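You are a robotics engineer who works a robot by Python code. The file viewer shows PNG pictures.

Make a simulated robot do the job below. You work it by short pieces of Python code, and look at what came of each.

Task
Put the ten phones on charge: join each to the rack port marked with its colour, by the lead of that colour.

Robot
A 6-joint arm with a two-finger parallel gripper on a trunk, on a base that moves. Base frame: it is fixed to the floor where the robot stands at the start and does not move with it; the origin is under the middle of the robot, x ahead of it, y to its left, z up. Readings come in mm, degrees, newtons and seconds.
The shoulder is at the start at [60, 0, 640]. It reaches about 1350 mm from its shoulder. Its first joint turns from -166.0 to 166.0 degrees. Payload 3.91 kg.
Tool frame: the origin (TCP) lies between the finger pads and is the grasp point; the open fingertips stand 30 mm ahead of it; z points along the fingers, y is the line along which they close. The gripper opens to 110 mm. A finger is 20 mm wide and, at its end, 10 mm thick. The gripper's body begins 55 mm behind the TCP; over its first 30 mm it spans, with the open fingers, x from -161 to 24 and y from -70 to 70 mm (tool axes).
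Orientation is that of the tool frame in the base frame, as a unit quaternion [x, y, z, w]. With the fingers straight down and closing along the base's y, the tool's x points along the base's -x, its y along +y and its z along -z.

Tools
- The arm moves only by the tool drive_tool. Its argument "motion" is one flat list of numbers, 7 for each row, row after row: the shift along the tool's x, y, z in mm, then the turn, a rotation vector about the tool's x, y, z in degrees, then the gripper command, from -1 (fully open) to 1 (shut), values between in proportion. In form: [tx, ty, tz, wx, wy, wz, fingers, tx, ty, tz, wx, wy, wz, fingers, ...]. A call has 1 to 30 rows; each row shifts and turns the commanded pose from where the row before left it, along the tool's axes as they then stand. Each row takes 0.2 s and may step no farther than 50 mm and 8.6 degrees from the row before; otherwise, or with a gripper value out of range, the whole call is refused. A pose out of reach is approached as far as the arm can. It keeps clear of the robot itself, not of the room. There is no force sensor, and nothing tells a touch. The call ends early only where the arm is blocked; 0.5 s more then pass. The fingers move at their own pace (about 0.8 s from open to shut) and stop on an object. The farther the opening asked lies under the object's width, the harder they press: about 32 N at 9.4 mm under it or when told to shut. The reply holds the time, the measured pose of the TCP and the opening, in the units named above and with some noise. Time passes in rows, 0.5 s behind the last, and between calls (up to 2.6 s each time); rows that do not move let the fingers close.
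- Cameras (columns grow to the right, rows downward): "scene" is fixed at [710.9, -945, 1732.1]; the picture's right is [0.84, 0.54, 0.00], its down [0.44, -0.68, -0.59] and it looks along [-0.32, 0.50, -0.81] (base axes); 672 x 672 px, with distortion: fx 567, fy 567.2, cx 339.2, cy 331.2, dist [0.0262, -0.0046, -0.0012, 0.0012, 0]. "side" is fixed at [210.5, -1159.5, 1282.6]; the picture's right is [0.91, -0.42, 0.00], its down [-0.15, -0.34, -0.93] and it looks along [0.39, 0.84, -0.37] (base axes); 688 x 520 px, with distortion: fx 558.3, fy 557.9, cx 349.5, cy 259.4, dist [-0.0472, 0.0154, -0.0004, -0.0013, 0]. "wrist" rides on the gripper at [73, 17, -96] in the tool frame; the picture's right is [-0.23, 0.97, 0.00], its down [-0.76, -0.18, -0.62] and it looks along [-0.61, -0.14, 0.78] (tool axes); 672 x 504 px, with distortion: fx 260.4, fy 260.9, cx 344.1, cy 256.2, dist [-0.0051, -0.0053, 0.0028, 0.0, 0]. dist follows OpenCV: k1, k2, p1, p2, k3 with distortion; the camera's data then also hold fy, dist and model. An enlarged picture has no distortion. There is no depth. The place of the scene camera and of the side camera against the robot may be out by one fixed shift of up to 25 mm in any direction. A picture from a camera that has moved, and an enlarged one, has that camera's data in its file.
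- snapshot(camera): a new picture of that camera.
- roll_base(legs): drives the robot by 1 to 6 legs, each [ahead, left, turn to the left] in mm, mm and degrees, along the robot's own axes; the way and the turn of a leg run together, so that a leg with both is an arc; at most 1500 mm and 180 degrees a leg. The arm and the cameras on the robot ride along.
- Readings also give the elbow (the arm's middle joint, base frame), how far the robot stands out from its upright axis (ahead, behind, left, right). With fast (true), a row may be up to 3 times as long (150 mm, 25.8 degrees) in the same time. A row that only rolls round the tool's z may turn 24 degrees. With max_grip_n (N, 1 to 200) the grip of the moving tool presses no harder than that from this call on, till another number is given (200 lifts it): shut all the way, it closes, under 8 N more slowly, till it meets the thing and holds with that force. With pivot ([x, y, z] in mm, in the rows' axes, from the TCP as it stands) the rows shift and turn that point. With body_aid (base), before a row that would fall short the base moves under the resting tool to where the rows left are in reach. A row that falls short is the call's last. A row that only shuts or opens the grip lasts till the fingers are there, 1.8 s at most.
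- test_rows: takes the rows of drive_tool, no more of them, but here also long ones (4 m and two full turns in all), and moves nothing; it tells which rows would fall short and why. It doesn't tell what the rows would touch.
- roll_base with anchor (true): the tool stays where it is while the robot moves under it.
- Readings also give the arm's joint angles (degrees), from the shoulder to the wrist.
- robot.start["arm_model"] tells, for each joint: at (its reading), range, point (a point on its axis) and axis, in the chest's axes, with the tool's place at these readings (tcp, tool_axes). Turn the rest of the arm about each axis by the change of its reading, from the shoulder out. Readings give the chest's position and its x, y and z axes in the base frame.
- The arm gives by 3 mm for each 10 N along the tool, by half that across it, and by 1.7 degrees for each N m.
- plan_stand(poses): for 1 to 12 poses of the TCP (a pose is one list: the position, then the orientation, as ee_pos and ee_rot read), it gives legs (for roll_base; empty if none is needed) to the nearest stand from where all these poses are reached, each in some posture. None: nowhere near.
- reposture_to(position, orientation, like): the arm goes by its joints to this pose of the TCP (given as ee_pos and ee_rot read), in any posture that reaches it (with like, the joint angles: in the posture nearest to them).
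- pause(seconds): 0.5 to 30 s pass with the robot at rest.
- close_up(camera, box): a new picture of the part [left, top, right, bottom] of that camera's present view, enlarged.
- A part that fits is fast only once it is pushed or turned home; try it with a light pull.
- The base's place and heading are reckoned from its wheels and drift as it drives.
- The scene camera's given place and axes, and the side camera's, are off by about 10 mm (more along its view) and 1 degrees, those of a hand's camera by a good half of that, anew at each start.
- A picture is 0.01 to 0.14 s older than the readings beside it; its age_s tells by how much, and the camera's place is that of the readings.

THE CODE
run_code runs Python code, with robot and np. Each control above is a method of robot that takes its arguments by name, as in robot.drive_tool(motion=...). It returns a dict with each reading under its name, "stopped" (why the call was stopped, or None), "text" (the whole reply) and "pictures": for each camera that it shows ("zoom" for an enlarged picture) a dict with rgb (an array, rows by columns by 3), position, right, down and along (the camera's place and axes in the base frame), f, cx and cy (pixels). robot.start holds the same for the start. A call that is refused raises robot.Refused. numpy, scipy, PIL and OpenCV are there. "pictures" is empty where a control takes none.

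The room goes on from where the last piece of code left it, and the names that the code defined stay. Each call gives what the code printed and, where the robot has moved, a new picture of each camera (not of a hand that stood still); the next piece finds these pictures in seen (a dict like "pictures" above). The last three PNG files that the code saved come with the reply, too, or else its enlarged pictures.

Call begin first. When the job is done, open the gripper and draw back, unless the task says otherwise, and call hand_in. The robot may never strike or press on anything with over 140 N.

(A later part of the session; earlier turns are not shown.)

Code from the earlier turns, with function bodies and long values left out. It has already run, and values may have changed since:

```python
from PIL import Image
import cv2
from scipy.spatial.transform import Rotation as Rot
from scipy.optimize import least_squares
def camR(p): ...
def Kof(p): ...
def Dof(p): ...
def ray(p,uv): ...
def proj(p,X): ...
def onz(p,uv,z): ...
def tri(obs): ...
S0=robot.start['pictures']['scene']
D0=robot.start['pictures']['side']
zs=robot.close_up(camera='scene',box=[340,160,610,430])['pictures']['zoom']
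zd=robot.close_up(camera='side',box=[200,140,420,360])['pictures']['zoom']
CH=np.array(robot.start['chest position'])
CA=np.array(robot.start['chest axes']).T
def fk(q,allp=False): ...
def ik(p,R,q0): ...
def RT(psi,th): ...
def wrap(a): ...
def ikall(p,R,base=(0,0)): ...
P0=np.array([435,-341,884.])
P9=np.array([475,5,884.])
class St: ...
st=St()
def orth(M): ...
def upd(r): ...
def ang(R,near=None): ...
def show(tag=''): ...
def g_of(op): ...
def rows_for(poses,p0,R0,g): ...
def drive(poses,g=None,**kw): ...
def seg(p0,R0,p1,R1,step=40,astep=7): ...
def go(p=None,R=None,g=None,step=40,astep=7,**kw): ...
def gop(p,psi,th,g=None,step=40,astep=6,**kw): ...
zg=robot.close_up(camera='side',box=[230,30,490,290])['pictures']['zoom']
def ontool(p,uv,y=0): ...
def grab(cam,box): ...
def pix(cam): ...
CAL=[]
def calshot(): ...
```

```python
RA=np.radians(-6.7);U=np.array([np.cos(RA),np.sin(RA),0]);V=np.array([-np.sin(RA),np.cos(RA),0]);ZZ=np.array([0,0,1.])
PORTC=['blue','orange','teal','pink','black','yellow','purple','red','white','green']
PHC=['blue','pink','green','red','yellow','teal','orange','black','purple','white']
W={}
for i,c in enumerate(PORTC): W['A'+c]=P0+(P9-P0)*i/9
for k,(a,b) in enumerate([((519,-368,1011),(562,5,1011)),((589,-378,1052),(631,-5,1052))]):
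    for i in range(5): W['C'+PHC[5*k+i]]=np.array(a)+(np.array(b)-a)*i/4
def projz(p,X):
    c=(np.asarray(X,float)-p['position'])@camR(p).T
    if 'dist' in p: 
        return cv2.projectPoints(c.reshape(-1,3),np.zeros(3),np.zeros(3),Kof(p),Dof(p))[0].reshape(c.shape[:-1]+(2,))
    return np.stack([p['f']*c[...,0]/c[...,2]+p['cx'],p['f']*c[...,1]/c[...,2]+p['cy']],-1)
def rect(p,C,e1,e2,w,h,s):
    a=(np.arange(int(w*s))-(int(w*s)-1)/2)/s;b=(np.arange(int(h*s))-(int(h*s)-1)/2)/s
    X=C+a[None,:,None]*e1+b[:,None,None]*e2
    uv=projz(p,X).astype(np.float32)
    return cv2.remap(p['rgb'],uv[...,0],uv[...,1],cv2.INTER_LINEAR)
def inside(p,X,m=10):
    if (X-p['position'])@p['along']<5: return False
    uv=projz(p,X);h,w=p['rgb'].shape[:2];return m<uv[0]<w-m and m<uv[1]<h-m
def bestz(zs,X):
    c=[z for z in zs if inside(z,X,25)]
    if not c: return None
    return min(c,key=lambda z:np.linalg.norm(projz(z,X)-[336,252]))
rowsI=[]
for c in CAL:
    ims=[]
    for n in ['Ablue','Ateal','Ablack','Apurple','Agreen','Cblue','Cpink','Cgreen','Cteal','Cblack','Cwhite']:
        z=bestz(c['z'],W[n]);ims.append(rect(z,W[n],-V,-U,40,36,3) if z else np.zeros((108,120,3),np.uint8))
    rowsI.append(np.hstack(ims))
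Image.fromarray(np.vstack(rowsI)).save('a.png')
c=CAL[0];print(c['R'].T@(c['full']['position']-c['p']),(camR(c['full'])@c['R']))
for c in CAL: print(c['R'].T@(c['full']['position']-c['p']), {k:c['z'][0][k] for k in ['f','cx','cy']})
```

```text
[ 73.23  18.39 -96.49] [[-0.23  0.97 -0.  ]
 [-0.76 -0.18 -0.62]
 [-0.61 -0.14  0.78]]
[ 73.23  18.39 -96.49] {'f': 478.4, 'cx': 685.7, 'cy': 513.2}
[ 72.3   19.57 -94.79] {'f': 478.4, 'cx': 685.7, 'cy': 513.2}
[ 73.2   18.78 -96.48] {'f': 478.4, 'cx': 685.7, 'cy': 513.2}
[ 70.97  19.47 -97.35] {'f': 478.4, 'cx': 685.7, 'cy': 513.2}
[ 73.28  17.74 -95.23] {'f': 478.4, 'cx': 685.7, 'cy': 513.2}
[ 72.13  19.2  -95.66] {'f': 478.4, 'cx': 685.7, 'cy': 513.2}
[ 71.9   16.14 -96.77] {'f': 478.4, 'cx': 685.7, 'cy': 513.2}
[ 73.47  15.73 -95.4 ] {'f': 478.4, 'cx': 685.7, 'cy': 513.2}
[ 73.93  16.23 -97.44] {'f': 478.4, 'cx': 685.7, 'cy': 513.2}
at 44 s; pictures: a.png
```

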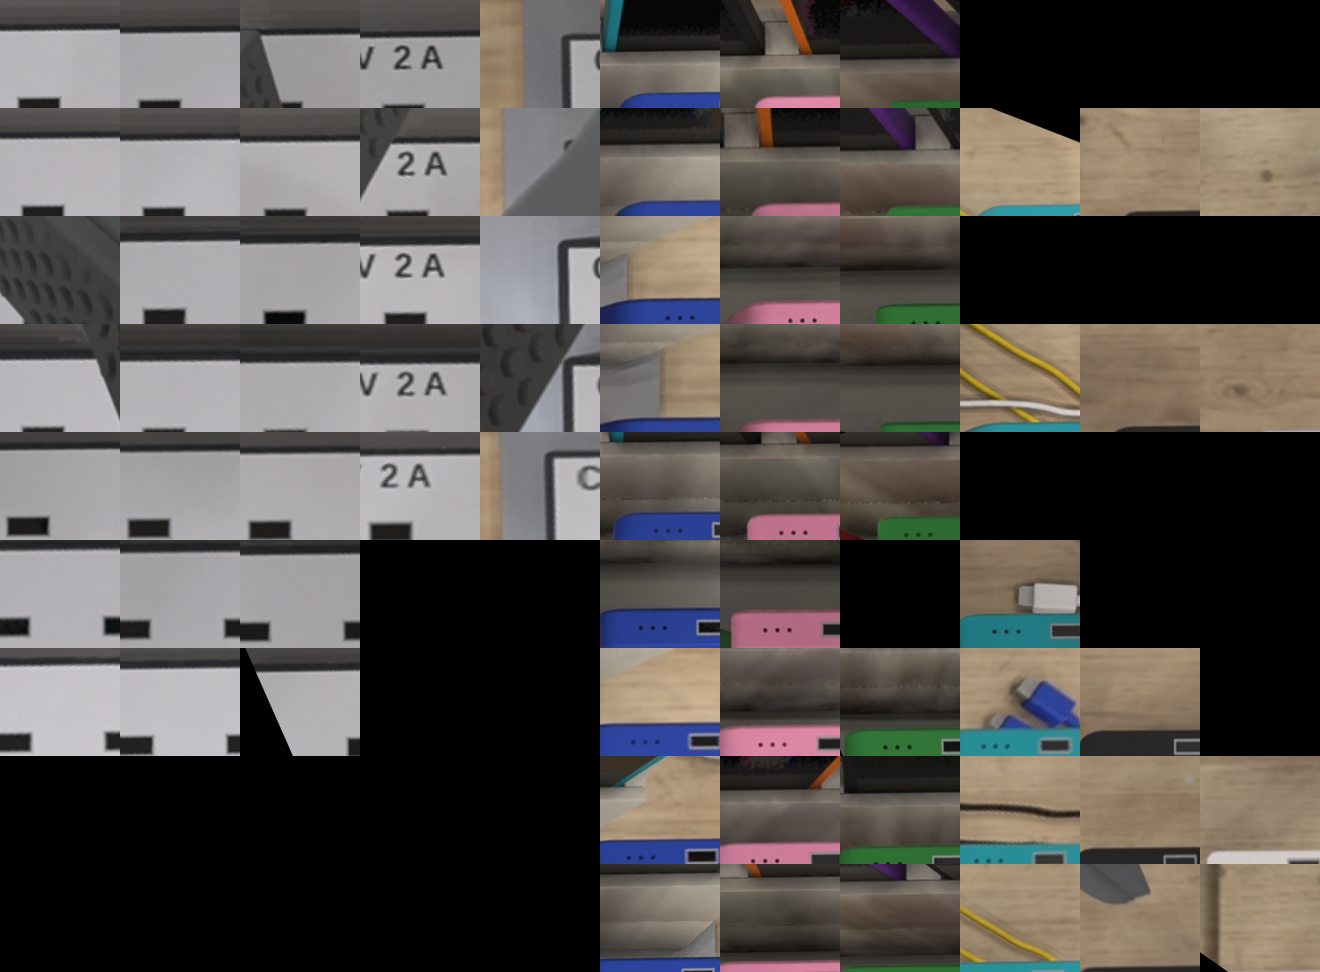

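```python
for n in W: W[n]=W[n]-15*U-(26 if n[0]=='A' else 25)*V
def tmpl(kind,s):
    w,h=(20,12) if kind=='A' else (14,8)
    a=(np.arange(int(w*s))-(int(w*s)-1)/2)/s;b=(np.arange(int(h*s))-(int(h*s)-1)/2)/s
    def box(bw,bh): return np.clip((bh/2-abs(b))*s+.5,0,1)[:,None]*np.clip((bw/2-abs(a))*s+.5,0,1)[None,:]
    T=1-box(14,6) if kind=='A' else 0.45+0.55*box(11.4,5.6)-box(9.8,4.0)
    return cv2.GaussianBlur(T.astype(np.float32),(0,0),0.25*s)
def findport(z,X,kind,srch=12,s=6):
    T=tmpl(kind,s);w=T.shape[1]/s+2*srch;h=T.shape[0]/s+2*srch
    im=rect(z,X,-V,-U,w,h,s).astype(np.float32);g=im.mean(2)
    M=cv2.matchTemplate(g,T,cv2.TM_CCOEFF_NORMED);_,mx,_,(i,j)=cv2.minMaxLoc(M)
    if not(0<i<M.shape[1]-1 and 0<j<M.shape[0]-1): return None,0
    di=.5*(M[j,i-1]-M[j,i+1])/(M[j,i-1]-2*M[j,i]+M[j,i+1]);dj=.5*(M[j-1,i]-M[j+1,i])/(M[j-1,i]-2*M[j,i]+M[j+1,i])
    return X-V*(i+di-(M.shape[1]-1)/2)/s-U*(j+dj-(M.shape[0]-1)/2)/s,mx
def ncoord(z,X):
    c=camR(z)@(X-z['position']);return c[:2]/c[2]
OBS=[]
for k,c in enumerate(CAL):
    out=[]
    for n in W:
        z=bestz(c['z'],W[n])
        if z is None: continue
        X,sc=findport(z,W[n],n[0],17 if n[0]=='A' else 20)
        if sc>(0.85 if n[0]=='A' else 0.68): OBS.append((k,n,ncoord(z,X)));out.append('%s(%.0f,%.0f|%.2f)'%(n,(X-W[n])@U,(X-W[n])@V,sc))
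    print(k,' '.join(out))
```

```text
0 Ablue(-2,-6|0.99) Aorange(-3,-6|0.99) Ateal(-3,-6|0.99) Apink(-3,-6|0.99) Ablack(-4,-6|0.99) Ared(-5,-7|0.99) Awhite(-5,-8|0.98) Agreen(-6,-8|0.98) Cblue(-3,-0|0.87) Cpink(-5,-2|0.82) Cgreen(-6,-4|0.78) Cred(-7,-7|0.82) Cyellow(-8,-10|0.87) Cpurple(-8,-5|0.83)
1 Ablue(-2,-7|0.99) Aorange(-3,-7|0.99) Ateal(-3,-7|0.99) Apink(-3,-7|0.99) Ablack(-3,-7|0.99) Ayellow(-4,-8|0.99) Apurple(-4,-8|0.99) Ared(-4,-9|0.98) Cblue(-4,-1|0.87) Cpink(-5,-3|0.82) Cgreen(-5,-5|0.79) Cred(-6,-7|0.83) Cyellow(-7,-10|0.86) Cteal(-4,1|0.93) Corange(-5,-0|0.93) Cpurple(-7,-5|0.86) Cwhite(-8,-8|0.75)
2 Ateal(-1,-8|0.99) Apink(-1,-8|0.99) Ablack(-1,-8|0.99) Ayellow(-2,-8|0.98) Apurple(-2,-8|0.99) Ared(-2,-8|0.99) Awhite(-3,-8|0.99) Agreen(-3,-8|0.99) Cblue(-1,-2|0.91) Cpink(-2,-3|0.81) Cgreen(-2,-4|0.88) Cred(-3,-5|0.91) Cyellow(-4,-6|0.86) Corange(-2,-0|0.94) Cpurple(-3,-2|0.90) Cwhite(-4,-4|0.74)
3 Aorange(-4,-7|0.99) Ateal(-5,-7|0.99) Apink(-5,-7|0.99) Ablack(-5,-8|0.98) Ayellow(-5,-8|0.98) Apurple(-5,-8|0.99) Ared(-6,-9|0.99) Awhite(-6,-9|0.98) Agreen(-6,-9|0.98) Cblue(-5,-1|0.90) Cgreen(-6,-4|0.85) Cred(-7,-6|0.88) Cyellow(-7,-9|0.87) Cteal(-5,2|0.93) Corange(-6,0|0.93) Cpurple(-7,-4|0.86) Cwhite(-8,-6|0.75)
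4 Ablue(2,-2|0.98) Aorange(2,-2|0.99) Ateal(1,-2|0.99) Apink(1,-2|0.98) Ablack(1,-3|0.99) Ayellow(0,-3|0.99) Apurple(0,-3|0.99) Ared(-0,-3|0.98) Awhite(-1,-3|0.98) Agreen(-1,-3|0.98) Cblue(0,2|0.87) Cpink(-0,1|0.82) Cgreen(-1,-1|0.80) Cred(-2,-3|0.86) Cteal(-1,5|0.92)
5 Ablue(4,5|0.98) Aorange(4,4|0.98) Ateal(4,4|0.99) Apink(3,4|0.99) Ablack(3,4|0.99) Ayellow(2,4|0.99) Apurple(2,5|0.99) Cblue(4,7|0.89) Cpink(3,6|0.82) Cteal(3,10|0.92) Corange(3,8|0.93)
6 Ablue(2,4|0.99) Aorange(1,4|0.99) Ateal(1,3|0.99) Apink(0,3|0.99) Ablack(-0,3|0.99) Cblue(2,10|0.86) Cpink(1,7|0.82) Cgreen(0,6|0.88) Cteal(0,13|0.90) Corange(0,10|0.92)
7 Cblue(-1,11|0.89) Cpink(-2,10|0.82) Cgreen(-3,9|0.81) Cred(-16,10|0.89) Cteal(-1,15|0.90) Corange(-2,13|0.93) Cpurple(-3,11|0.90) Cwhite(-4,10|0.72)
8 Cblue(-4,12|0.90) Cpink(-14,-3|1.00) Cgreen(-7,11|0.86) Cred(-8,10|0.91) Cteal(-5,16|0.92) Corange(-6,14|0.93) Cpurple(-7,11|0.87) Cwhite(-8,11|0.73)
at 44 s; pictures: none, as the robot has not moved
```

```python
def tmpl(kind,s):
    w,h=(20,12) if kind=='A' else (14,8)
    a=(np.arange(int(w*s))-(int(w*s)-1)/2)/s;b=(np.arange(int(h*s))-(int(h*s)-1)/2)/s
    def box(bw,bh): return np.clip((bh/2-abs(b))*s+.5,0,1)[:,None]*np.clip((bw/2-abs(a))*s+.5,0,1)[None,:]
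    if kind=='A': T=1-box(14,6)
    else:
        bg={'C':0.45,'K':0.1,'W':1.2}[kind];T=bg+(1-bg)*box(11.4,5.6)-box(9.8,4.0)
    return cv2.GaussianBlur(T.astype(np.float32),(0,0),0.25*s)
def kindof(n): return 'A' if n[0]=='A' else {'Cblack':'K','Cwhite':'W','Cpink':'W','Cblue':'K','Cgreen':'K','Cred':'K','Cpurple':'K'}.get(n,'C')
OBS=[o for o in OBS if (o[0],o[1]) not in [(7,'Cred'),(8,'Cpink')]]
for k,c in enumerate(CAL):
    z=bestz(c['z'],W['Cblack'])
    if z is None: continue
    X,sc=findport(z,W['Cblack'],'K',18)
    if sc>0.7: OBS.append((k,'Cblack',ncoord(z,X)));print(k,X-W['Cblack'],sc)
names=list(W)
RC0=orth(np.mean([camR(c['full'])@c['R'] for c in CAL],0));TC0=np.array([73,17,-96.])
def camsrc(c,mode):
    if mode=='cam': return c['full']['position'],orth(camR(c['full']))
    return c['p']+c['R']@TC0, RC0@c['R'].T
def ba(mode,sp=1.0,sr=0.15):
    nv=len(CAL)
    def f(x):
        he=x[:6];dv=x[6:6+6*nv].reshape(nv,6);P=x[6+6*nv:].reshape(-1,3);res=[];cams=[]
        for k,c in enumerate(CAL):
            o,R=camsrc(c,mode);o=o+R.T@he[:3]+dv[k,:3];R=Rot.from_rotvec(np.radians(he[3:]+dv[k,3:])).as_matrix()@R;cams.append((o,R))
        for k,n,uv in OBS:
            o,R=cams[k];q=R@(P[names.index(n)]-o);res+=list((q[:2]/q[2]-uv)/0.0005)
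        return np.r_[res,(dv[:,:3]/sp).ravel(),(dv[:,3:]/sr).ravel(),he[:3]/8,he[3:]/1]
    x0=np.r_[np.zeros(6+6*nv),np.array([W[n] for n in names]).ravel()]
    s=least_squares(f,x0,loss='soft_l1');x=s.x
    print(mode,'cost',s.cost,'rms px',np.sqrt(np.mean(s.fun[:2*len(OBS)]**2))*0.0005*260,'he',x[:6]);print(x[6:6+6*nv].reshape(nv,6))
    return x
xa=ba('cam');xb=ba('ee')
P=xa[6+6*len(CAL):].reshape(-1,3)
for n,p in zip(names,P): print(n,p,np.array([(p-P[0])@U,(p-P[0])@V]))
```

```text
1 [-6.57 -1.36  0.  ] 0.8253409266471863
2 [-2.52 -0.72  0.  ] 0.8467483520507812
3 [-6.79 -0.56  0.  ] 0.8185864686965942
6 [1.01 8.11 0.  ] 0.8209518194198608
7 [-1.23 11.78  0.  ] 0.8274686336517334
8 [-4.99 13.18  0.  ] 0.8598271608352661
cam cost 4.90022575088048 rms px 0.014647095264175356 he [-5.52 -1.31 -0.31  0.57  0.31 -0.01]
[[ 0.16  0.51  0.34 -0.02  0.07 -0.06]
 [ 0.26  0.59  0.27 -0.02  0.05 -0.01]
 [-0.46 -0.4  -0.9   0.1   0.03  0.  ]
 [ 0.44 -0.25  0.02 -0.02  0.    0.03]
 [-0.14 -0.63  0.44 -0.01 -0.04  0.01]
 [-0.86 -0.3   0.16  0.07 -0.06  0.  ]
 [ 0.55  0.36  0.04 -0.02 -0.02  0.02]
 [-0.21 -0.15 -0.5  -0.05 -0.01 -0.  ]
 [ 0.12  0.29 -0.07  0.01 -0.    0.01]]
ee cost 7.320969858965199 rms px 0.01529968616148656 he [-5.19  0.19 -3.32  0.59  0.24  0.11]
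[[-0.04 -0.02  0.59  0.08 -0.02 -0.05]
 [ 0.91 -0.55 -0.8  -0.05 -0.04 -0.04]
 [-0.13  0.63 -0.49 -0.1  -0.02  0.06]
 [-1.03 -0.14  0.13  0.08  0.06  0.11]
 [ 0.34  0.33 -0.04  0.05 -0.02 -0.12]
 [ 0.2  -0.36 -0.16 -0.05 -0.03  0.03]
 [-0.43  0.31  0.95 -0.09  0.07  0.01]
 [ 0.19  0.   -1.13  0.04 -0.02 -0.01]
 [-0.1  -0.17  0.96  0.03  0.04  0.01]]
Ablue [ 414.5  -361.14  892.03] [0. 0.]
Aorange [ 418.52 -323.56  892.12] [-0.39 37.79]
Ateal [ 422.53 -285.98  892.18] [-0.79 75.58]
Apink [ 426.55 -248.42  892.21] [ -1.18 113.36]
Ablack [ 430.58 -210.85  892.29] [ -1.57 151.14]
Ayellow [ 434.6  -173.28  892.24] [ -1.96 188.92]
Apurple [ 438.62 -135.71  892.3 ] [ -2.35 226.71]
Ared [442.62 -98.12 892.2 ] [ -2.76 264.51]
Awhite [446.64 -60.54 892.3 ] [ -3.16 302.3 ]
Agreen [450.65 -22.96 892.28] [ -3.55 340.1 ]
Cblue [ 498.11 -383.21 1013.32] [ 85.61 -12.16]
Cpink [ 507.84 -292.28 1013.38] [84.67 79.28]
Cgreen [ 517.56 -201.33 1013.38] [ 83.71 170.75]
Cred [ 527.28 -110.37 1013.42] [ 82.75 262.21]
Cyellow [ 537.01  -19.33 1013.45] [ 81.8  353.77]
Cteal [ 567.26 -390.63 1053.17] [155.16 -11.46]
Corange [ 577.05 -299.74 1053.11] [154.28  79.95]
Cblack [ 586.79 -208.79 1053.22] [153.33 171.41]
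Cpurple [ 596.56 -117.77 1053.19] [152.42 262.95]
Cwhite [ 606.29  -26.76 1053.26] [151.47 354.48]
at 44 s; pictures: none, as the robot has not moved
```

```python
RM={}
for i,c in enumerate(PORTC): RM['A'+c]=np.array([0,38.*i,0])
for i,c in enumerate(PHC): RM['C'+c]=np.array([86.2+70*(i//5),-13+92.*(i%5),121.8+40*(i//5)])
M=np.array([RM[n] for n in names])
def fitsim(A,B,scale=True):
    a,b=A-A.mean(0),B-B.mean(0);R=orth(b.T@a);s=(b*(a@R.T)).sum()/(a*a).sum() if scale else 1
    return s,R,B.mean(0)-s*R@A.mean(0)
s,R_,t_=fitsim(M,P);print(s,Rot.from_matrix(R_).as_euler('zyx',degrees=True),t_)
print(((P-t_)@R_/s-M).T)
gop([450,-560,1100],-25,0)
FZ={}
for op in (110,60,24,0):
    go(g=g_of(op));upd(robot.pause(seconds=0.5));FZ[op]=(st.op,grab('wrist',[220,165,520,390]),grab('wrist',[284,200,404,290]));print(st.op)
Image.fromarray(np.vstack([np.hstack([FZ[110][1]['rgb'],FZ[60][1]['rgb']]),np.hstack([FZ[24][2]['rgb'],FZ[0][2]['rgb']])])).save('a.png')
print(FZ[110][1]['rgb'].shape,FZ[24][2]['rgb'].shape)
```

```text
0.9942513983560175 [-6.12 -0.06  0.03] [ 414.44 -361.14  892.09]
[[ 0.06  0.06  0.04  0.04  0.04  0.04  0.03  0.   -0.01 -0.02 -0.02 -0.04 -0.06 -0.09 -0.11 -0.03  0.02  0.01  0.03  0.01]
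 [-0.    0.01  0.02  0.02  0.03  0.02  0.03  0.05  0.06  0.08 -0.03 -0.06 -0.06 -0.06  0.03 -0.02 -0.08 -0.08 -0.01  0.05]
 [-0.07  0.01  0.04  0.05  0.11  0.04  0.07 -0.05  0.03 -0.02  0.04  0.04 -0.   -0.02 -0.04  0.04 -0.07 -0.01 -0.1  -0.09]]
110.0
59.6
23.4
0.0
(506, 672, 3) (506, 672, 3)
at 50 s; pictures: scene, wrist, side, a.png
```

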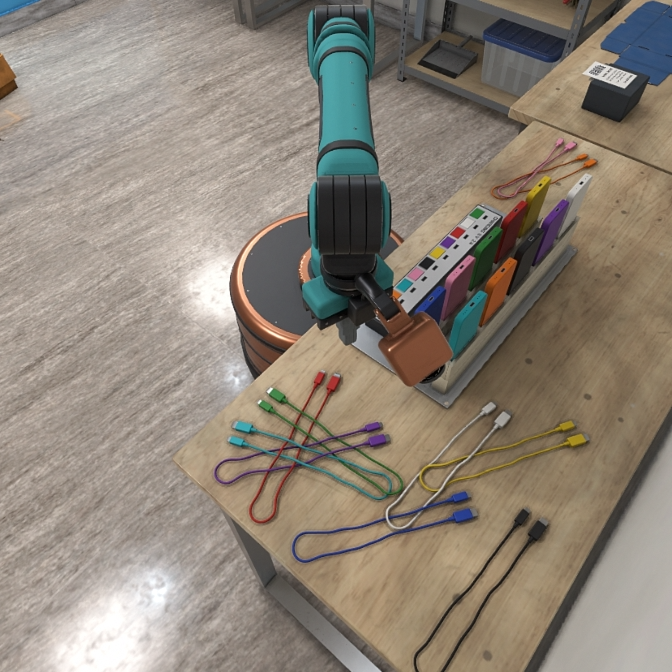

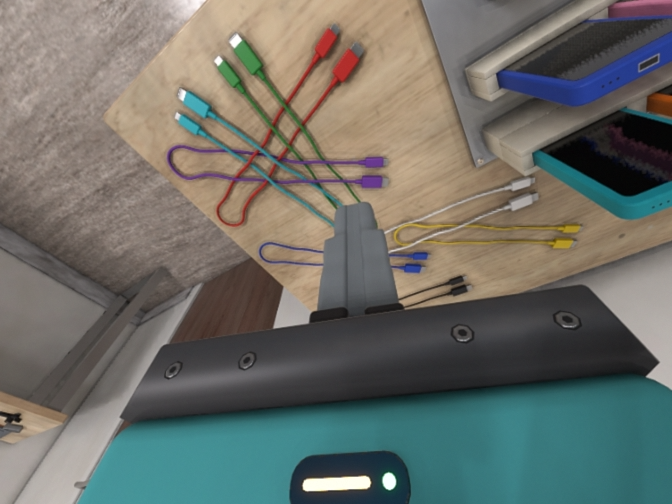

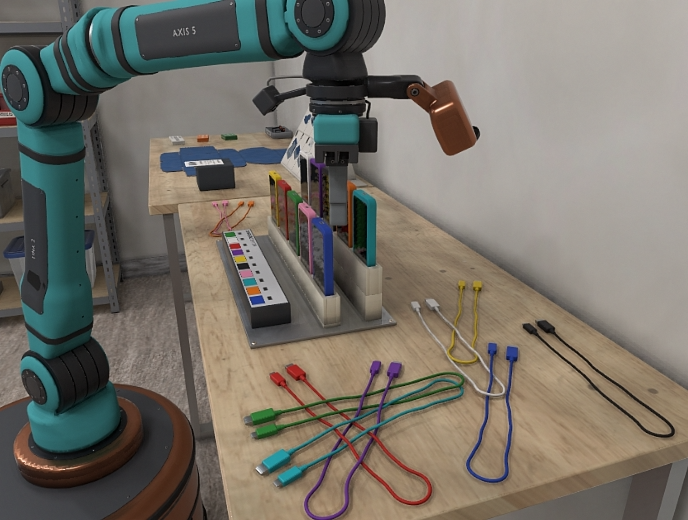

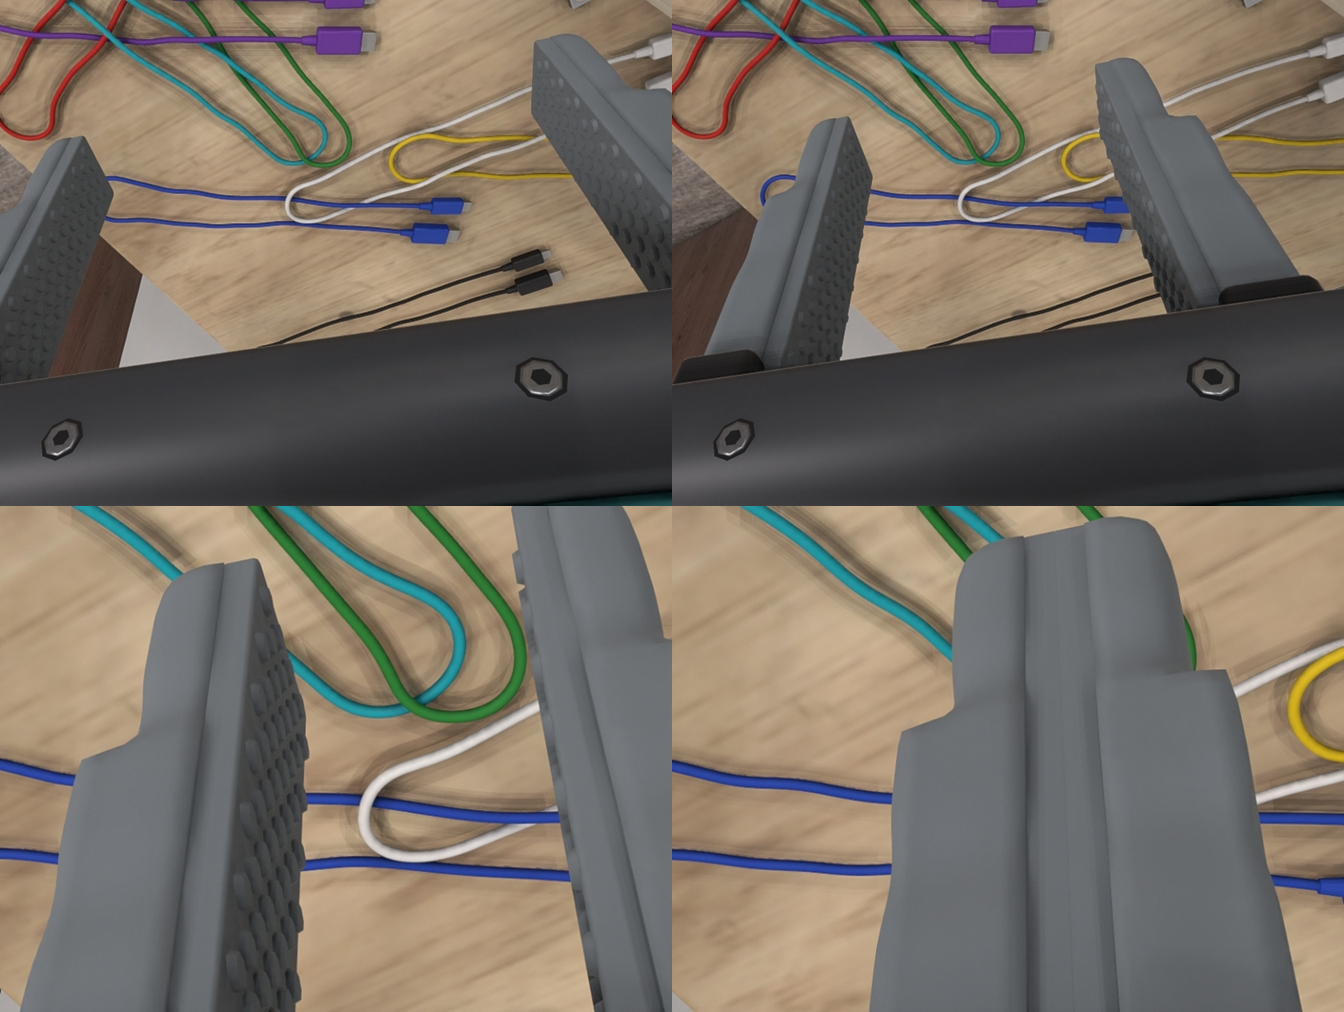

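```python
fo=[(110,1,(10,-1),(82,137)),(110,1,(-10,-1),(112,189)),(110,1,(10,1),(534,41)),(110,1,(-10,1),(532,113)),(60,1,(10,-1),(175,117)),(60,1,(-10,-1),(200,177)),(60,1,(10,1),(424,65)),(24,2,(10,-1),(257,53)),(24,2,(-10,-1),(305,202)),(0,2,(10,0),(381,24))]
RCh=Rot.from_rotvec(np.radians([0.58,0.28,0.05])).as_matrix()@RC0
def f(x):
    R=Rot.from_rotvec(np.radians(x[3:6])).as_matrix()@RCh;res=[]
    for op,k,(xx,sg),uv in fo:
        z=FZ[op][k];c=R@(np.array([xx*x[6]/10,sg*(FZ[op][0]/2+x[7]),30])-x[:3])
        res+=list((c[:2]/c[2]*z['f']+[z['cx'],z['cy']]-uv)/z['f']*600)
    return np.r_[res,x[3:6]/0.1,(x[6]-10)/.3,x[7]/.5]
s=least_squares(f,np.r_[TC0,0,0,0,10,0]);print(s.x,s.fun)
print('handeye cam',TC0+RC0.T@xa[:3],'handeye ee',TC0+RC0.T@xb[:3])
print(np.mean([c['R'].T@(c['full']['position']-c['p']) for c in CAL],0))
np.set_printoptions(precision=4);print(RC0);np.set_printoptions(precision=2)
```

```text
[ 75.33  11.77 -96.27   0.02  -0.     0.04   9.36   0.68] [ 0.53 -1.43  0.08  3.13  0.96  0.35 -0.38 -1.22  0.86 -0.86 -0.79 -1.69 -1.15 -0.32  0.11 -0.35 -0.47  1.66  0.17  0.94  0.2  -0.02  0.4  -2.13  1.36]
handeye cam [ 75.44  11.9  -95.43] handeye ee [ 76.05  12.38 -98.72]
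[ 72.71  17.92 -96.18]
[[-0.2272  0.9739  0.0005]
 [-0.7615 -0.1773 -0.6234]
 [-0.607  -0.142   0.7819]]
at 50 s; pictures: none, as the robot has not moved
```

```python
TCc=np.array([75.4,11.8,-96.0]);RCc=Rot.from_rotvec(np.radians([0.02,0,0.04])).as_matrix()@RCh
# rack frame -> reading frame
st.TR=Rot.from_euler('z',-6.12,degrees=True).as_matrix();st.Tt=P.mean(0)-st.TR@M.mean(0)
U=np.array([1.,0,0]);V=np.array([0,1.,0])
def to_rack(p,R): return st.TR.T@(p-st.Tt),st.TR.T@R
def to_base(p,R): return st.TR@p+st.Tt,st.TR@R
FIX={}
def setcam(z,o,R):
    z=dict(z);z['position']=o;z['right'],z['down'],z['along']=R;return z
def fixcam(z,cam):
    if cam=='wrist':
        Rt=orth(camR(z)).T@RC0;pt=np.array(z['position'])-Rt@TC0;pt,Rt=to_rack(pt,Rt)
        z=setcam(z,pt+Rt@TCc,RCc@Rt.T);z['tp']=pt;z['tR']=Rt;return z
    return setcam(z,*FIX[cam])
def grab(cam,box): return fixcam(robot.close_up(camera=cam,box=[int(round(b)) for b in box])['pictures']['zoom'],cam)
def pix(cam): return fixcam(robot.snapshot(camera=cam)['pictures'][cam],cam)
SZ={'wrist':(672,504),'scene':(672,672),'side':(688,520)};FULL={'scene':S0,'side':D0}
def zoomat(cam,X,k=6):
    f=pix(cam) if cam=='wrist' else fixcam(FULL[cam],cam);uv=projz(f,np.array(X,float));w,h=SZ[cam][0]/k,SZ[cam][1]/k
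    l=np.clip(uv[0]-w/2,0,SZ[cam][0]-w);t=np.clip(uv[1]-h/2,0,SZ[cam][1]-h)
    return grab(cam,[l,t,l+w,t+h])
def pnp(z,obs):
    X=np.array([o[0] for o in obs],float);n=np.array([o[1] for o in obs]);o0=z['position'];R0=orth(camR(z))
    def f(x):
        c=(X-o0-x[:3])@(Rot.from_rotvec(x[3:]/500).as_matrix()@R0).T;return ((c[:,:2]/c[:,2:]-n)*1000).ravel()
    s=least_squares(f,np.zeros(6),loss='soft_l1',f_scale=0.3)
    return o0+s.x[:3],Rot.from_rotvec(s.x[3:]/500).as_matrix()@R0,s.fun.reshape(-1,2)
for cam,z,pts in [('scene',zs,[(124,382),(362,143),(228,344),(331,359),(499,64),(599,59)]),('side',zd,[(250,370),(180,219),(370,194),(470,127),(261,78),(333,31)])]:
    o,R=to_rack(z['position'],orth(camR(z)).T);z=setcam(z,o,R.T)
    obs=[(RM[n],[(u-z['cx'])/z['f'],(v-z['cy'])/z['f']]) for n,(u,v) in zip(['Ablue','Agreen','Cblue','Cteal','Cyellow','Cwhite'],pts)]
    o2,R2,res=pnp(z,obs);FIX[cam]=(o2,R2);print(cam,o2-o,np.abs(res).max())
gop([250,-500,1150],-25,0,g=g_of(60))
for cam in ('scene','side'):
    obs=[];
    for n in RM:
        z=zoomat(cam,RM[n])
        X,sc=findport(z,RM[n],kindof(n),5)
        if sc>0.7: obs.append((RM[n],ncoord(z,X)))
    o2,R2,res=pnp(z,obs);print(cam,len(obs),o2-FIX[cam][0],res.T);FIX[cam]=(o2,R2)
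z=zoomat('scene',RM['Ablue'],2)
```

```text
scene [  1.21 -17.05  -1.57] 0.5314232275717146
side [-16.66  -1.01  -2.21] 0.8083033817698204
scene 20 [1.2  0.71 2.91] [[-0.03 -0.05 -0.01  0.04  0.03  0.03  0.01 -0.01 -0.07 -0.07  0.03  0.07 -0.01  0.07  0.09 -0.03 -0.01 -0.06 -0.03 -0.  ]
 [-0.01 -0.05 -0.03  0.06  0.07  0.03  0.01 -0.02 -0.04 -0.07  0.02  0.1  -0.    0.05  0.05 -0.02 -0.05 -0.06 -0.01 -0.01]]
side 18 [ 1.89  3.49 -3.24] [[-0.01 -0.01  0.03 -0.05  0.01  0.01  0.01 -0.   -0.01 -0.11  0.07  0.08  0.09  0.07 -0.06 -0.1  -0.03  0.01]
 [ 0.   -0.02  0.01 -0.02  0.03 -0.03  0.02 -0.05  0.05  0.01  0.09 -0.01 -0.03  0.02 -0.02 -0.06 -0.03  0.02]]
at 52 s; pictures: scene, wrist, side, 175_zoom.png, 176_zoom.png, 177_zoom.png
```

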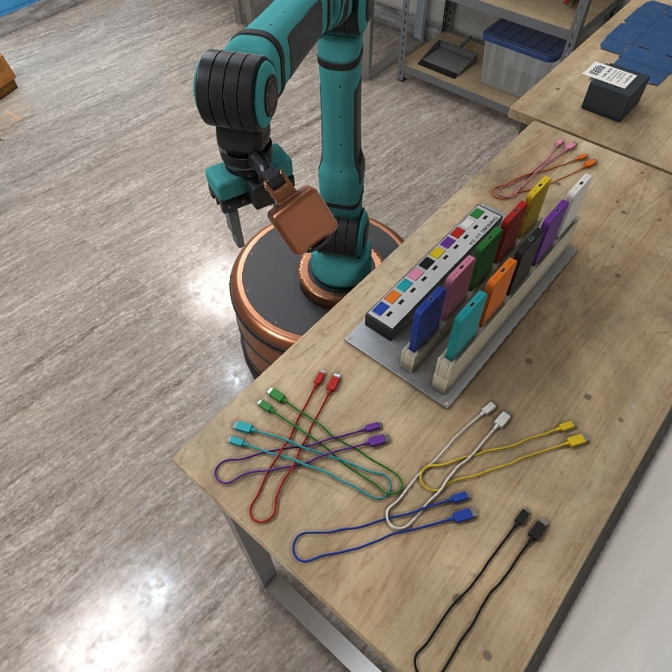

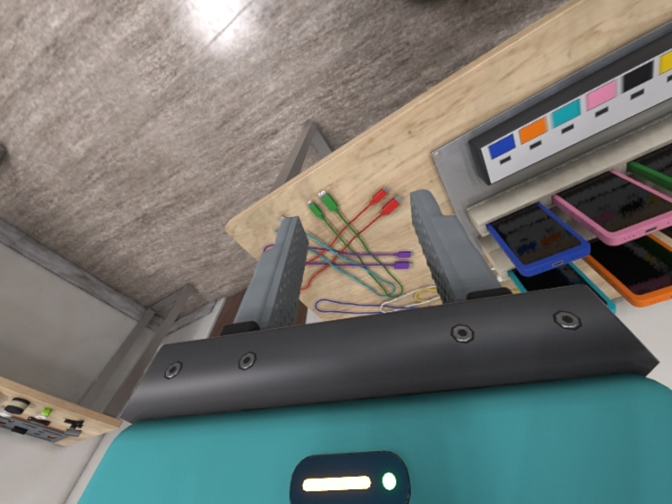

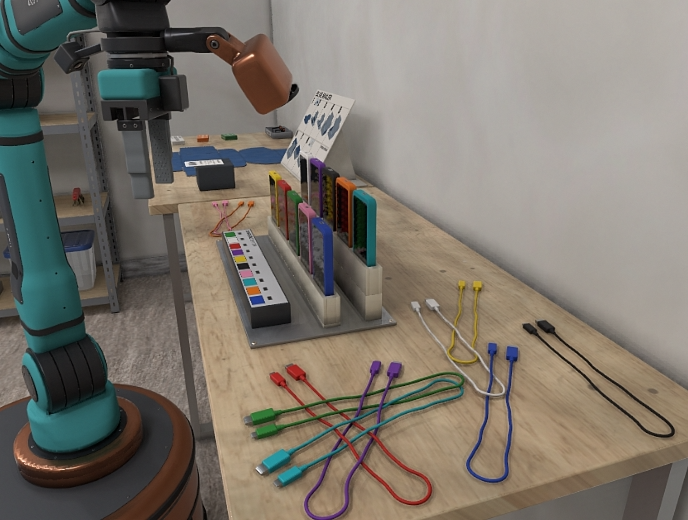

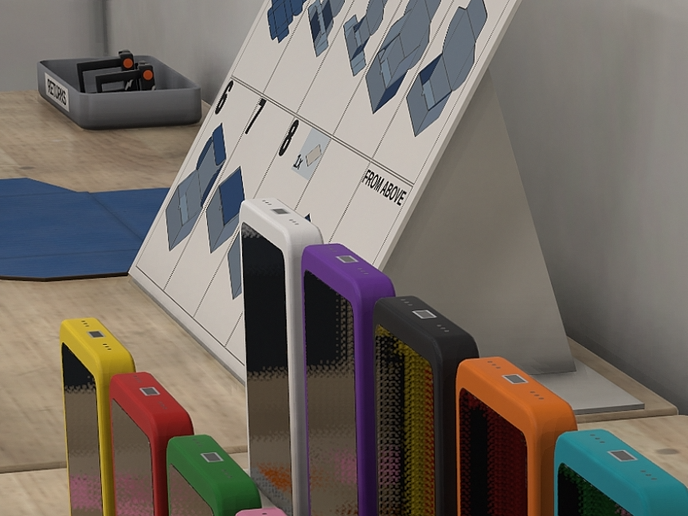

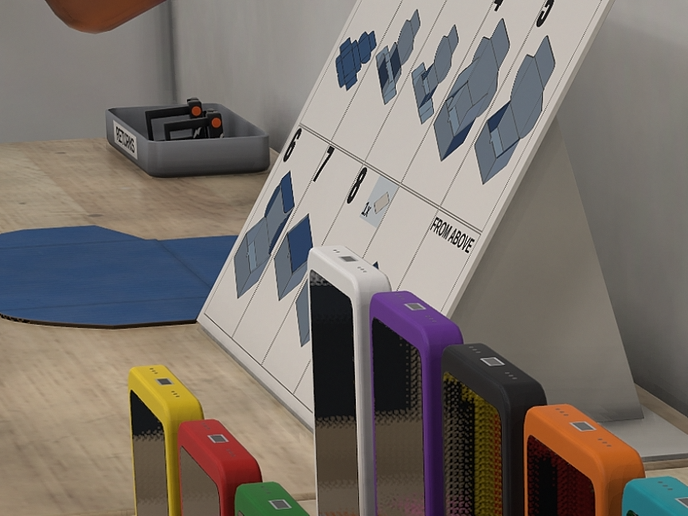

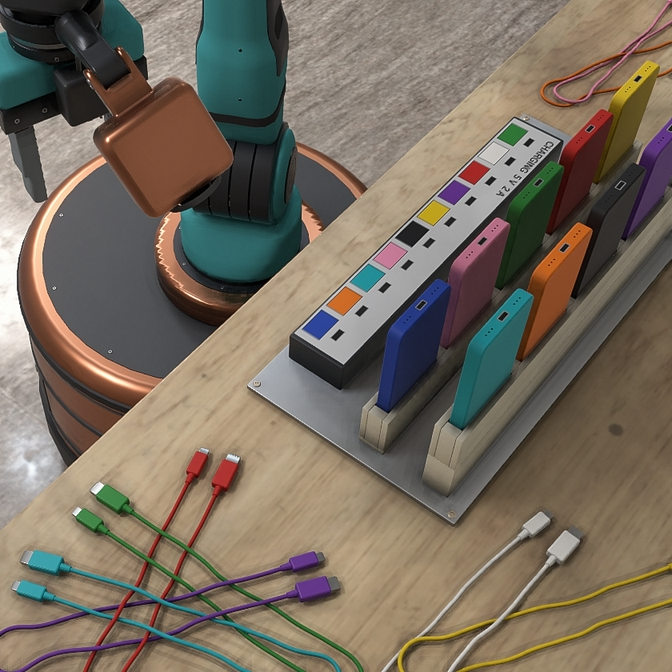

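```python
def save(im,n='a.png'): Image.fromarray(np.ascontiguousarray(im).astype(np.uint8)).save(n)
za=zoomat('scene',[0,-190,-45],3);zb=zoomat('side',[0,-190,-45],3)
best=[]
for h in np.arange(-55,-35,0.5):
    sc=[]
    for C in ([-70,-90,h],[110,-120,h]):
        a=rect(za,np.array(C),-V,-U,40,40,2).mean(2).astype(np.float32);b=rect(zb,np.array(C),-V,-U,40,40,2).mean(2).astype(np.float32)
        a=a-cv2.GaussianBlur(a,(0,0),8);b=b-cv2.GaussianBlur(b,(0,0),8);sc.append(np.corrcoef(a.ravel(),b.ravel())[0,1])
    best.append((h,*sc))
best=np.array(best);print(best[best[:,1].argmax()],best[best[:,2].argmax()])
ZT=float(best[(best[:,1]+best[:,2]).argmax(),0])
def topview(u0=-150,u1=530,v0=-500,v1=830,s=1.0,cam='scene',z=None,grid=100):
    z=ZT+5 if z is None else z
    us=np.arange(u1,u0,-1/s);vs=np.arange(v1,v0,-1/s)
    X=np.stack(np.broadcast_arrays(us[:,None],vs[None,:],z),-1).astype(float)
    f=fixcam(FULL[cam],cam);uv=projz(f,X[::10,::10]).reshape(-1,2)
    lo=np.maximum(uv.min(0)-3,0);hi=np.minimum(uv.max(0)+3,SZ[cam]);out=np.zeros(X.shape[:2]+(3,),np.uint8)
    nx,ny=np.ceil((hi-lo)/(340/s)).astype(int)
    for i in range(nx):
        for j in range(ny):
            a=lo+(hi-lo)*[i/nx,j/ny]-4;b=lo+(hi-lo)*[(i+1)/nx,(j+1)/ny]+4
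            zz=grab(cam,[*np.maximum(a,0),*np.minimum(b,SZ[cam])]);q=projz(zz,X).astype(np.float32);h,w=zz['rgb'].shape[:2]
            m=(q[...,0]>1)&(q[...,0]<w-2)&(q[...,1]>1)&(q[...,1]<h-2)
            out[m]=cv2.remap(zz['rgb'],q[...,0],q[...,1],cv2.INTER_LINEAR)[m]
    for u in range(int(np.ceil(u0/grid))*grid,int(u1),grid):
        cv2.putText(out,str(u),(2,int((u1-u)*s)+4),0,0.45,(255,255,0),1)
        for v in range(int(np.ceil(v0/grid))*grid,int(v1),grid):
            cv2.drawMarker(out,(int((v1-v)*s),int((u1-u)*s)),(255,255,255),0,7,1)
    for v in range(int(np.ceil(v0/grid))*grid,int(v1),grid): cv2.putText(out,str(v),(int((v1-v)*s)-14,14),0,0.45,(255,255,0),1)
    return out
save(topview())
save(topview(-130,520,-480,-20,2),'b.png')
```

```text
[-42.     0.97   0.95] [-42.5    0.94   0.95]
at 52 s; pictures: a.png, b.png
```

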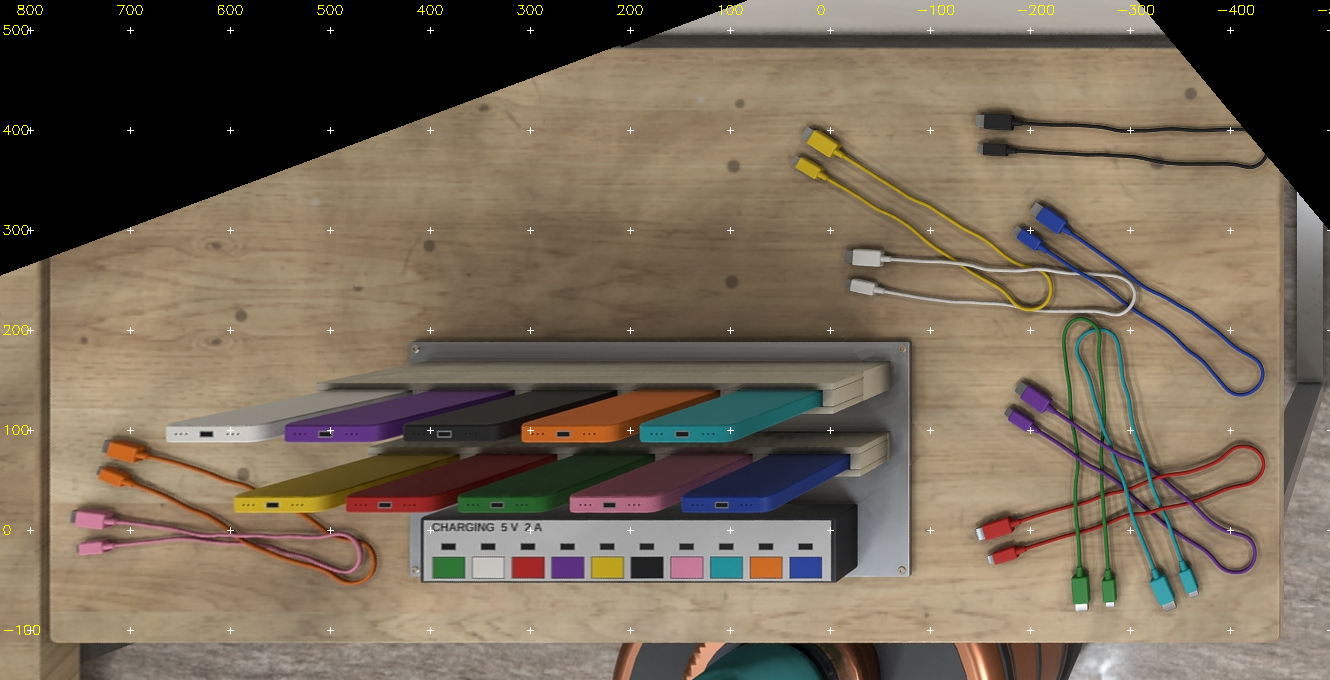

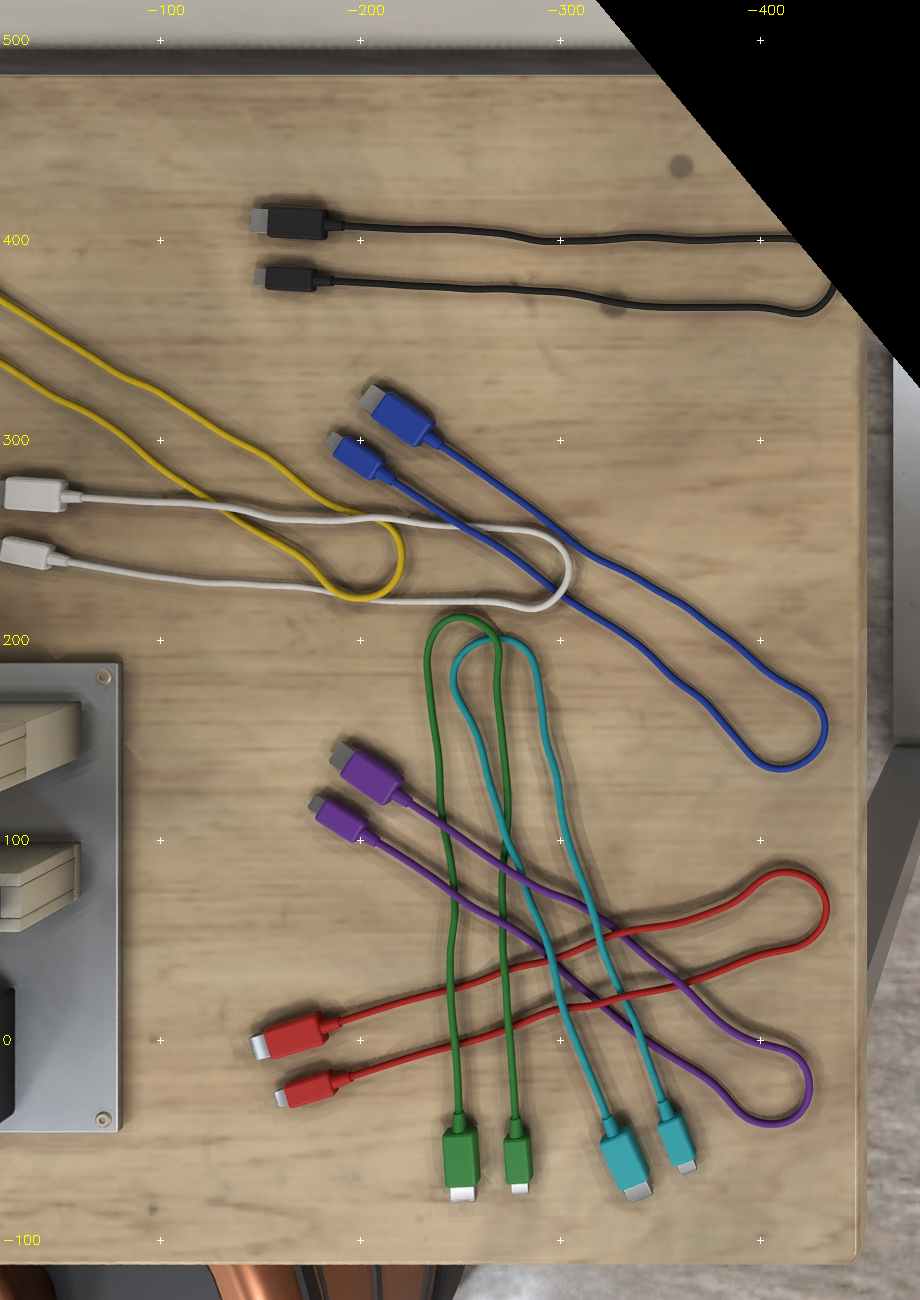

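```python
ZT=-42.2
PL0={'Ablack':(409,-169,88),'Ablue':(312,-221,57),'Ayellow':(387,10,58),'Awhite':(273,-37,89),'Apurple':(132,-206,56),'Ared':(2,-168,107),'Agreen':(-59,-250,-178),'Ateal':(-58,-332,-155),'Aorange':(78,705,78),'Apink':(12,735,86)}
def ikr(p,R,dv,du=0):
    pb,Rb=to_base(np.array(p,float),R);b=st.TR@np.array([du,dv,0]);return ikall(pb,Rb,b[:2])[0]
for dv in (-400,-450):
    print('dv',dv)
    for n in ['Ablue','Aorange','Ablack','Agreen','Cblue','Cteal','Cpink','Cwhite']:
        q,ok=ikr(RM[n]+[-18,0,35],RT(-180,-45),dv);print(' ins',n,np.round(q),ok)
    for n,(u,v,ps) in PL0.items():
        R=RT(ps,45);q,ok=ikr(np.array([u,v,ZT+5])-R[:,2]*25,R,dv);print(' pick',n,np.round(q),ok)
    for u,v,ps in [(0,600,90),(0,-300,-90)]:
        R=RT(ps,45);q,ok=ikr(np.array([u,v,ZT+5])-R[:,2]*25,R,dv);print(' pickC',u,v,np.round(q),ok)
```

```text
dv -400
 ins Ablue [ -13.  -35.    0.  138.  -23.   36. -148.] True
 ins Aorange [ -21.  -33.    0.  138.  -31.   38. -135.] True
 ins Ablack [ -39.  -25.    0.  133.  -44.   46. -111.] True
 ins Agreen [-55.  -9.   0. 121. -50.  55. -93.] True
 ins Cblue [  -5.  -27.    0.  121.  -12.   42. -163.] True
 ins Cteal [  -3.  -20.    0.  113.  -10.   43. -166.] True
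 ins Cpink [ -20.  -24.    0.  120.  -26.   46. -142.] True
 ins Cwhite [ -42.   -2.    0.   97.  -39.   58. -119.] True
 pick Ablack [  24.   26.    0.   83.   43.   87. -114.] True
 pick Ablue [  31.   11.    0.  104.   50.   66. -103.] True
 pick Ayellow [ 10.  13.   0. 102.  51.  53. -90.] True
 pick Awhite [  17.   11.    0.  105.   45.   78. -115.] True
 pick Apurple [  38.   -4.    0.  122.   49.   69. -109.] True
 pick Ared [  35.   -4.    0.  123.   29.   97. -142.] True
 pick Agreen [ 25.  -3.   0. 121. -15. 104. 161.] True
 pick Ateal [ 27.  -3.   0. 122. -31.  96. 140.] True
 pick Aorange [-49.  19.   0.  94.  34.  29. -48.] True
 pick Apink [-53.  19.   0.  94.  38.  31. -54.] True
 pickC 0 600 [-47.   9.   0. 108.  48.  35. -71.] True
 pickC 0 -300 [ 15. -15.   0. 132. -50.  65. 104.] True
dv -450
 ins Ablue [ -23.  -33.    0.  137.  -33.   39. -132.] True
 ins Aorange [ -30.  -30.    0.  136.  -38.   42. -122.] True
 ins Ablack [ -45.  -21.    0.  131.  -47.   49. -104.] True
 ins Agreen [-58.  -5.   0. 117. -50.  56. -91.] True
 ins Cblue [ -14.  -26.    0.  121.  -20.   44. -151.] True
 ins Cteal [ -10.  -19.    0.  112.  -17.   44. -156.] True
 ins Cpink [ -27.  -21.    0.  118.  -31.   48. -133.] True
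 ins Cwhite [ -45.    2.    0.   93.  -40.   60. -116.] True
 pick Ablack [  21.   25.    0.   85.   44.   84. -113.] True
 pick Ablue [  27.   10.    0.  107.   51.   63. -101.] True
 pick Ayellow [  6.  13.   0. 102.  51.  50. -87.] True
 pick Awhite [  12.   10.    0.  106.   47.   75. -112.] True
 pick Apurple [  32.   -7.    0.  125.   50.   65. -106.] True
 pick Ared [  30.   -7.    0.  125.   32.   94. -138.] True
 pick Agreen [ 19.  -4.   0. 122. -11. 105. 166.] True
 pick Ateal [ 22.  -5.   0. 123. -28.  98. 144.] True
 pick Aorange [-51.  23.   0.  88.  31.  30. -42.] True
 pick Apink [-55.  23.   0.  88.  35.  32. -49.] True
 pickC 0 600 [-49.  12.   0. 103.  46.  34. -67.] True
 pickC 0 -300 [  8. -16.   0. 133. -49.  70. 109.] True
at 52 s; pictures: none, as the robot has not moved
```

```python
def upd(r):
    st.r=r;st.p,st.R=to_rack(np.array(r['ee_pos'],float),Rot.from_quat(r['ee_rot']).as_matrix());st.q=np.array(r['joint angles'],float);st.op=r['opening']
    st.base=np.array(r['robot x, y, heading'],float)
    if 'wrist' in r.get('pictures',{}):
        w=fixcam(r['pictures']['wrist'],'wrist');st.w=w;st.p,st.R=w['tp'],w['tR']
    return r
def refresh():
    st.w=pix('wrist');st.p,st.R=st.w['tp'],st.w['tR']
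st.cp,st.cR=to_rack(st.cp,st.cR);st.psi=ang(st.cR)[0]
def setchest():
    global CH,CA
    CH=np.array(st.r['chest position']);CA=orth(np.array(st.r['chest axes']).T)
# hand outline (tool frame)
def handpts(op):
    P_=[]
    for sy in(-1,1):
        for x in(-10,10):
            for z,t in((30,0),(30,8),(15,10),(0,15),(-25,16),(-50,16)): P_.append((x,sy*(op/2+t),z))
        for x in(-24,24):
            for z in(-55,-100):
                for y in (0,35,70): P_.append((x,sy*y,z))
        for x,z in((-123,-59),(-152,-73),(-162,-81),(-100,-102),(-126,-140)):
            for y in (0,38): P_.append((x,sy*y,z))
        P_.append((-46,sy*20,-58))
        for x,z in((86,-92),(100,-112),(68,-102)): P_.append((x,12+sy*17,z))
    for a in range(0,360,45): P_.append((45*np.cos(np.radians(a)),45*np.sin(np.radians(a)),-150));P_.append((60*np.cos(np.radians(a)),60*np.sin(np.radians(a)),-205))
    return np.array(P_,float)
BOXES={'table':([-113,-453,-80],[486,783,ZT]),'plate':([-47,-81,-80],[190,422,ZT+4]),'strip':([-35,-28,-80],[21,370,0]),'front':([76,-62,-80],[97,404,121.8]),'back':([146,-62,-80],[167,404,161.8]),'wall':([490,-2000,-900],[600,2000,2000]),'table2':([-200,790,-80],[490,2000,ZT+10])}
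def clear(p,R,op):
    X=handpts(op)@R.T+p;best=(1e9,None,None)
    for n,(a,b) in BOXES.items():
        d=np.maximum(np.array(a)-X,X-np.array(b));dd=np.where((d<0).all(1),d.max(1),np.linalg.norm(np.maximum(d,0),axis=1))
        if dd.min()<best[0]: best=(dd.min(),n,handpts(op)[dd.argmin()])
    return best
def check(poses,op,minc):
    setchest();q=st.q.copy()
    for k,(p,R) in enumerate(poses):
        c=clear(p,R,op)
        if c[0]<minc: raise RuntimeError('clearance %s at row %d %s'%(c,k,p))
        q2,ok=ik(*to_base(p,R),q)
        if not ok or np.abs(q2-q).max()>45: raise RuntimeError('ik row %d %s %s'%(k,p,q2))
        q=q2
    return q
def drive(poses,g=None,minc=8,**kw):
    op=max(st.op,(1-(st.g if g is None else g))*55)
    check(poses,op,minc)
    if g is not None: st.g=g
    for i in range(0,len(poses),30):
        ch=poses[i:i+30]
        rows=rows_for(ch,st.cp,st.cR,st.g)
        r=upd(robot.drive_tool(motion=[float(x) for x in np.concatenate(rows)],**kw))
        st.cp,st.cR=ch[-1][0].copy(),ch[-1][1].copy()
        if r['stopped']:
            print('STOPPED',r['text']);st.cp,st.cR=st.p.copy(),st.R.copy();raise RuntimeError('stopped')
    return r
def wait(t=0.5): upd(robot.pause(seconds=t));refresh()
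def roll(du,dv):
    d=st.TR@np.array([du,dv,0.]);h=np.radians(st.base[2])
    leg=[float(d[0]*np.cos(h)+d[1]*np.sin(h)),float(-d[0]*np.sin(h)+d[1]*np.cos(h)),0.0]
    e=st.cp-st.p
    r=upd(robot.roll_base(legs=[leg]));wait();st.cp,st.cR=st.p.copy(),st.R.copy();print(r['text'])
gop([-100,-100,290],0,0)
roll(-40,-440);show()
gop([-20,-100,290],90,0)
gop([-10,120,210],180,-35);show()
save(np.zeros((8,8,3)))
```

```text
t: 56.0
ee_pos: [215.9, -887.1, 1183.3]
ee_rot: [0.054, 0.999, 0.001, -0.002]
opening: 60.1
joint angles: [61.7, -6.2, 0.0, 84.5, -0.1, 101.8, -55.5]
elbow: [-37.4, -420.0, 1232.8]
robot x, y, heading: [-84.2, -436.1, 0.1]
stands out: [470.0, 305.0, 305.0, 512.0]
chest position: [-26.5, -440.3, 639.0]
chest axes: [[1.0, 0.0001, -0.0014], [-0.0001, 1.0, 0.0025], [0.0014, -0.0025, 1.0]]
 p [-141.54 -544.76  290.88] ang [-0.08 -0.24  0.22] op 60.1 q [ 61.8  -6.1   0.   84.4  -0.1 101.7 -55.6] err [0. 0. 0.] stopped None
 p [ -9.25 120.1  207.95] ang [180.   -35.11   0.35] op 60.1 q [ -32.7  -20.1    0.   109.   -23.8   64.4 -136. ] err [ 0.75  0.1  -2.05] stopped None
at 65 s; pictures: scene, wrist, side, a.png
```

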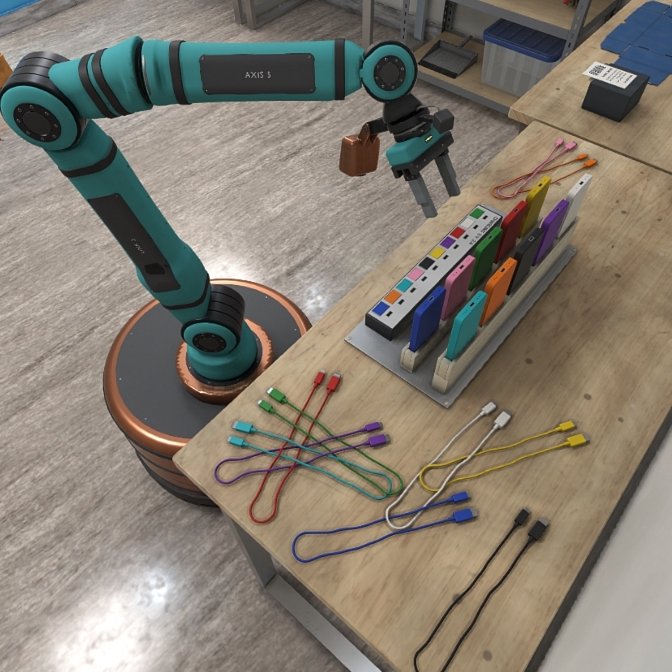

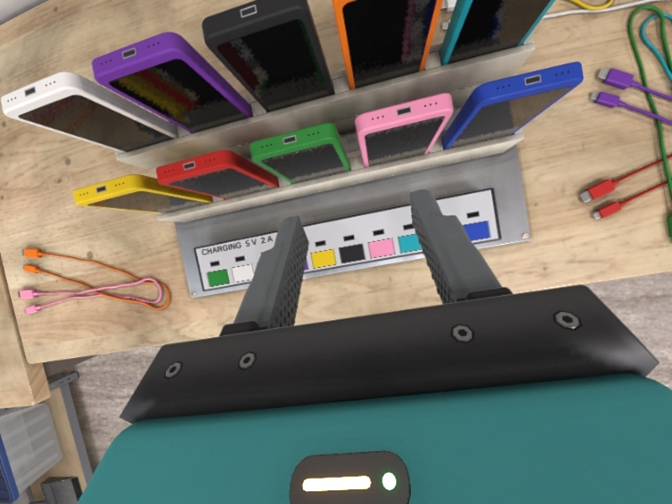

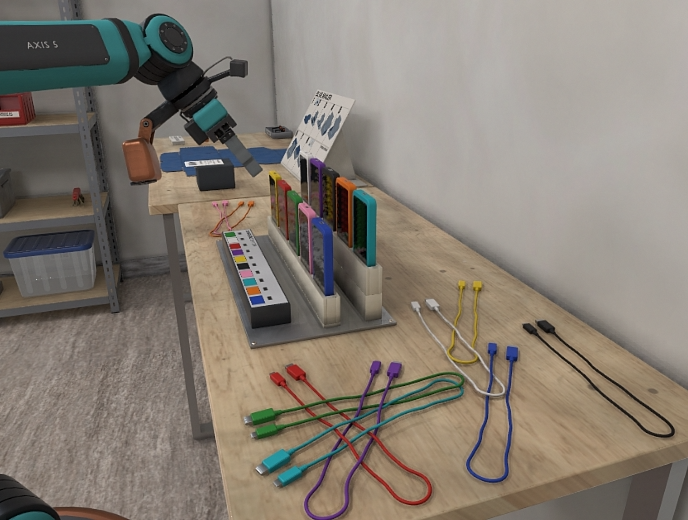

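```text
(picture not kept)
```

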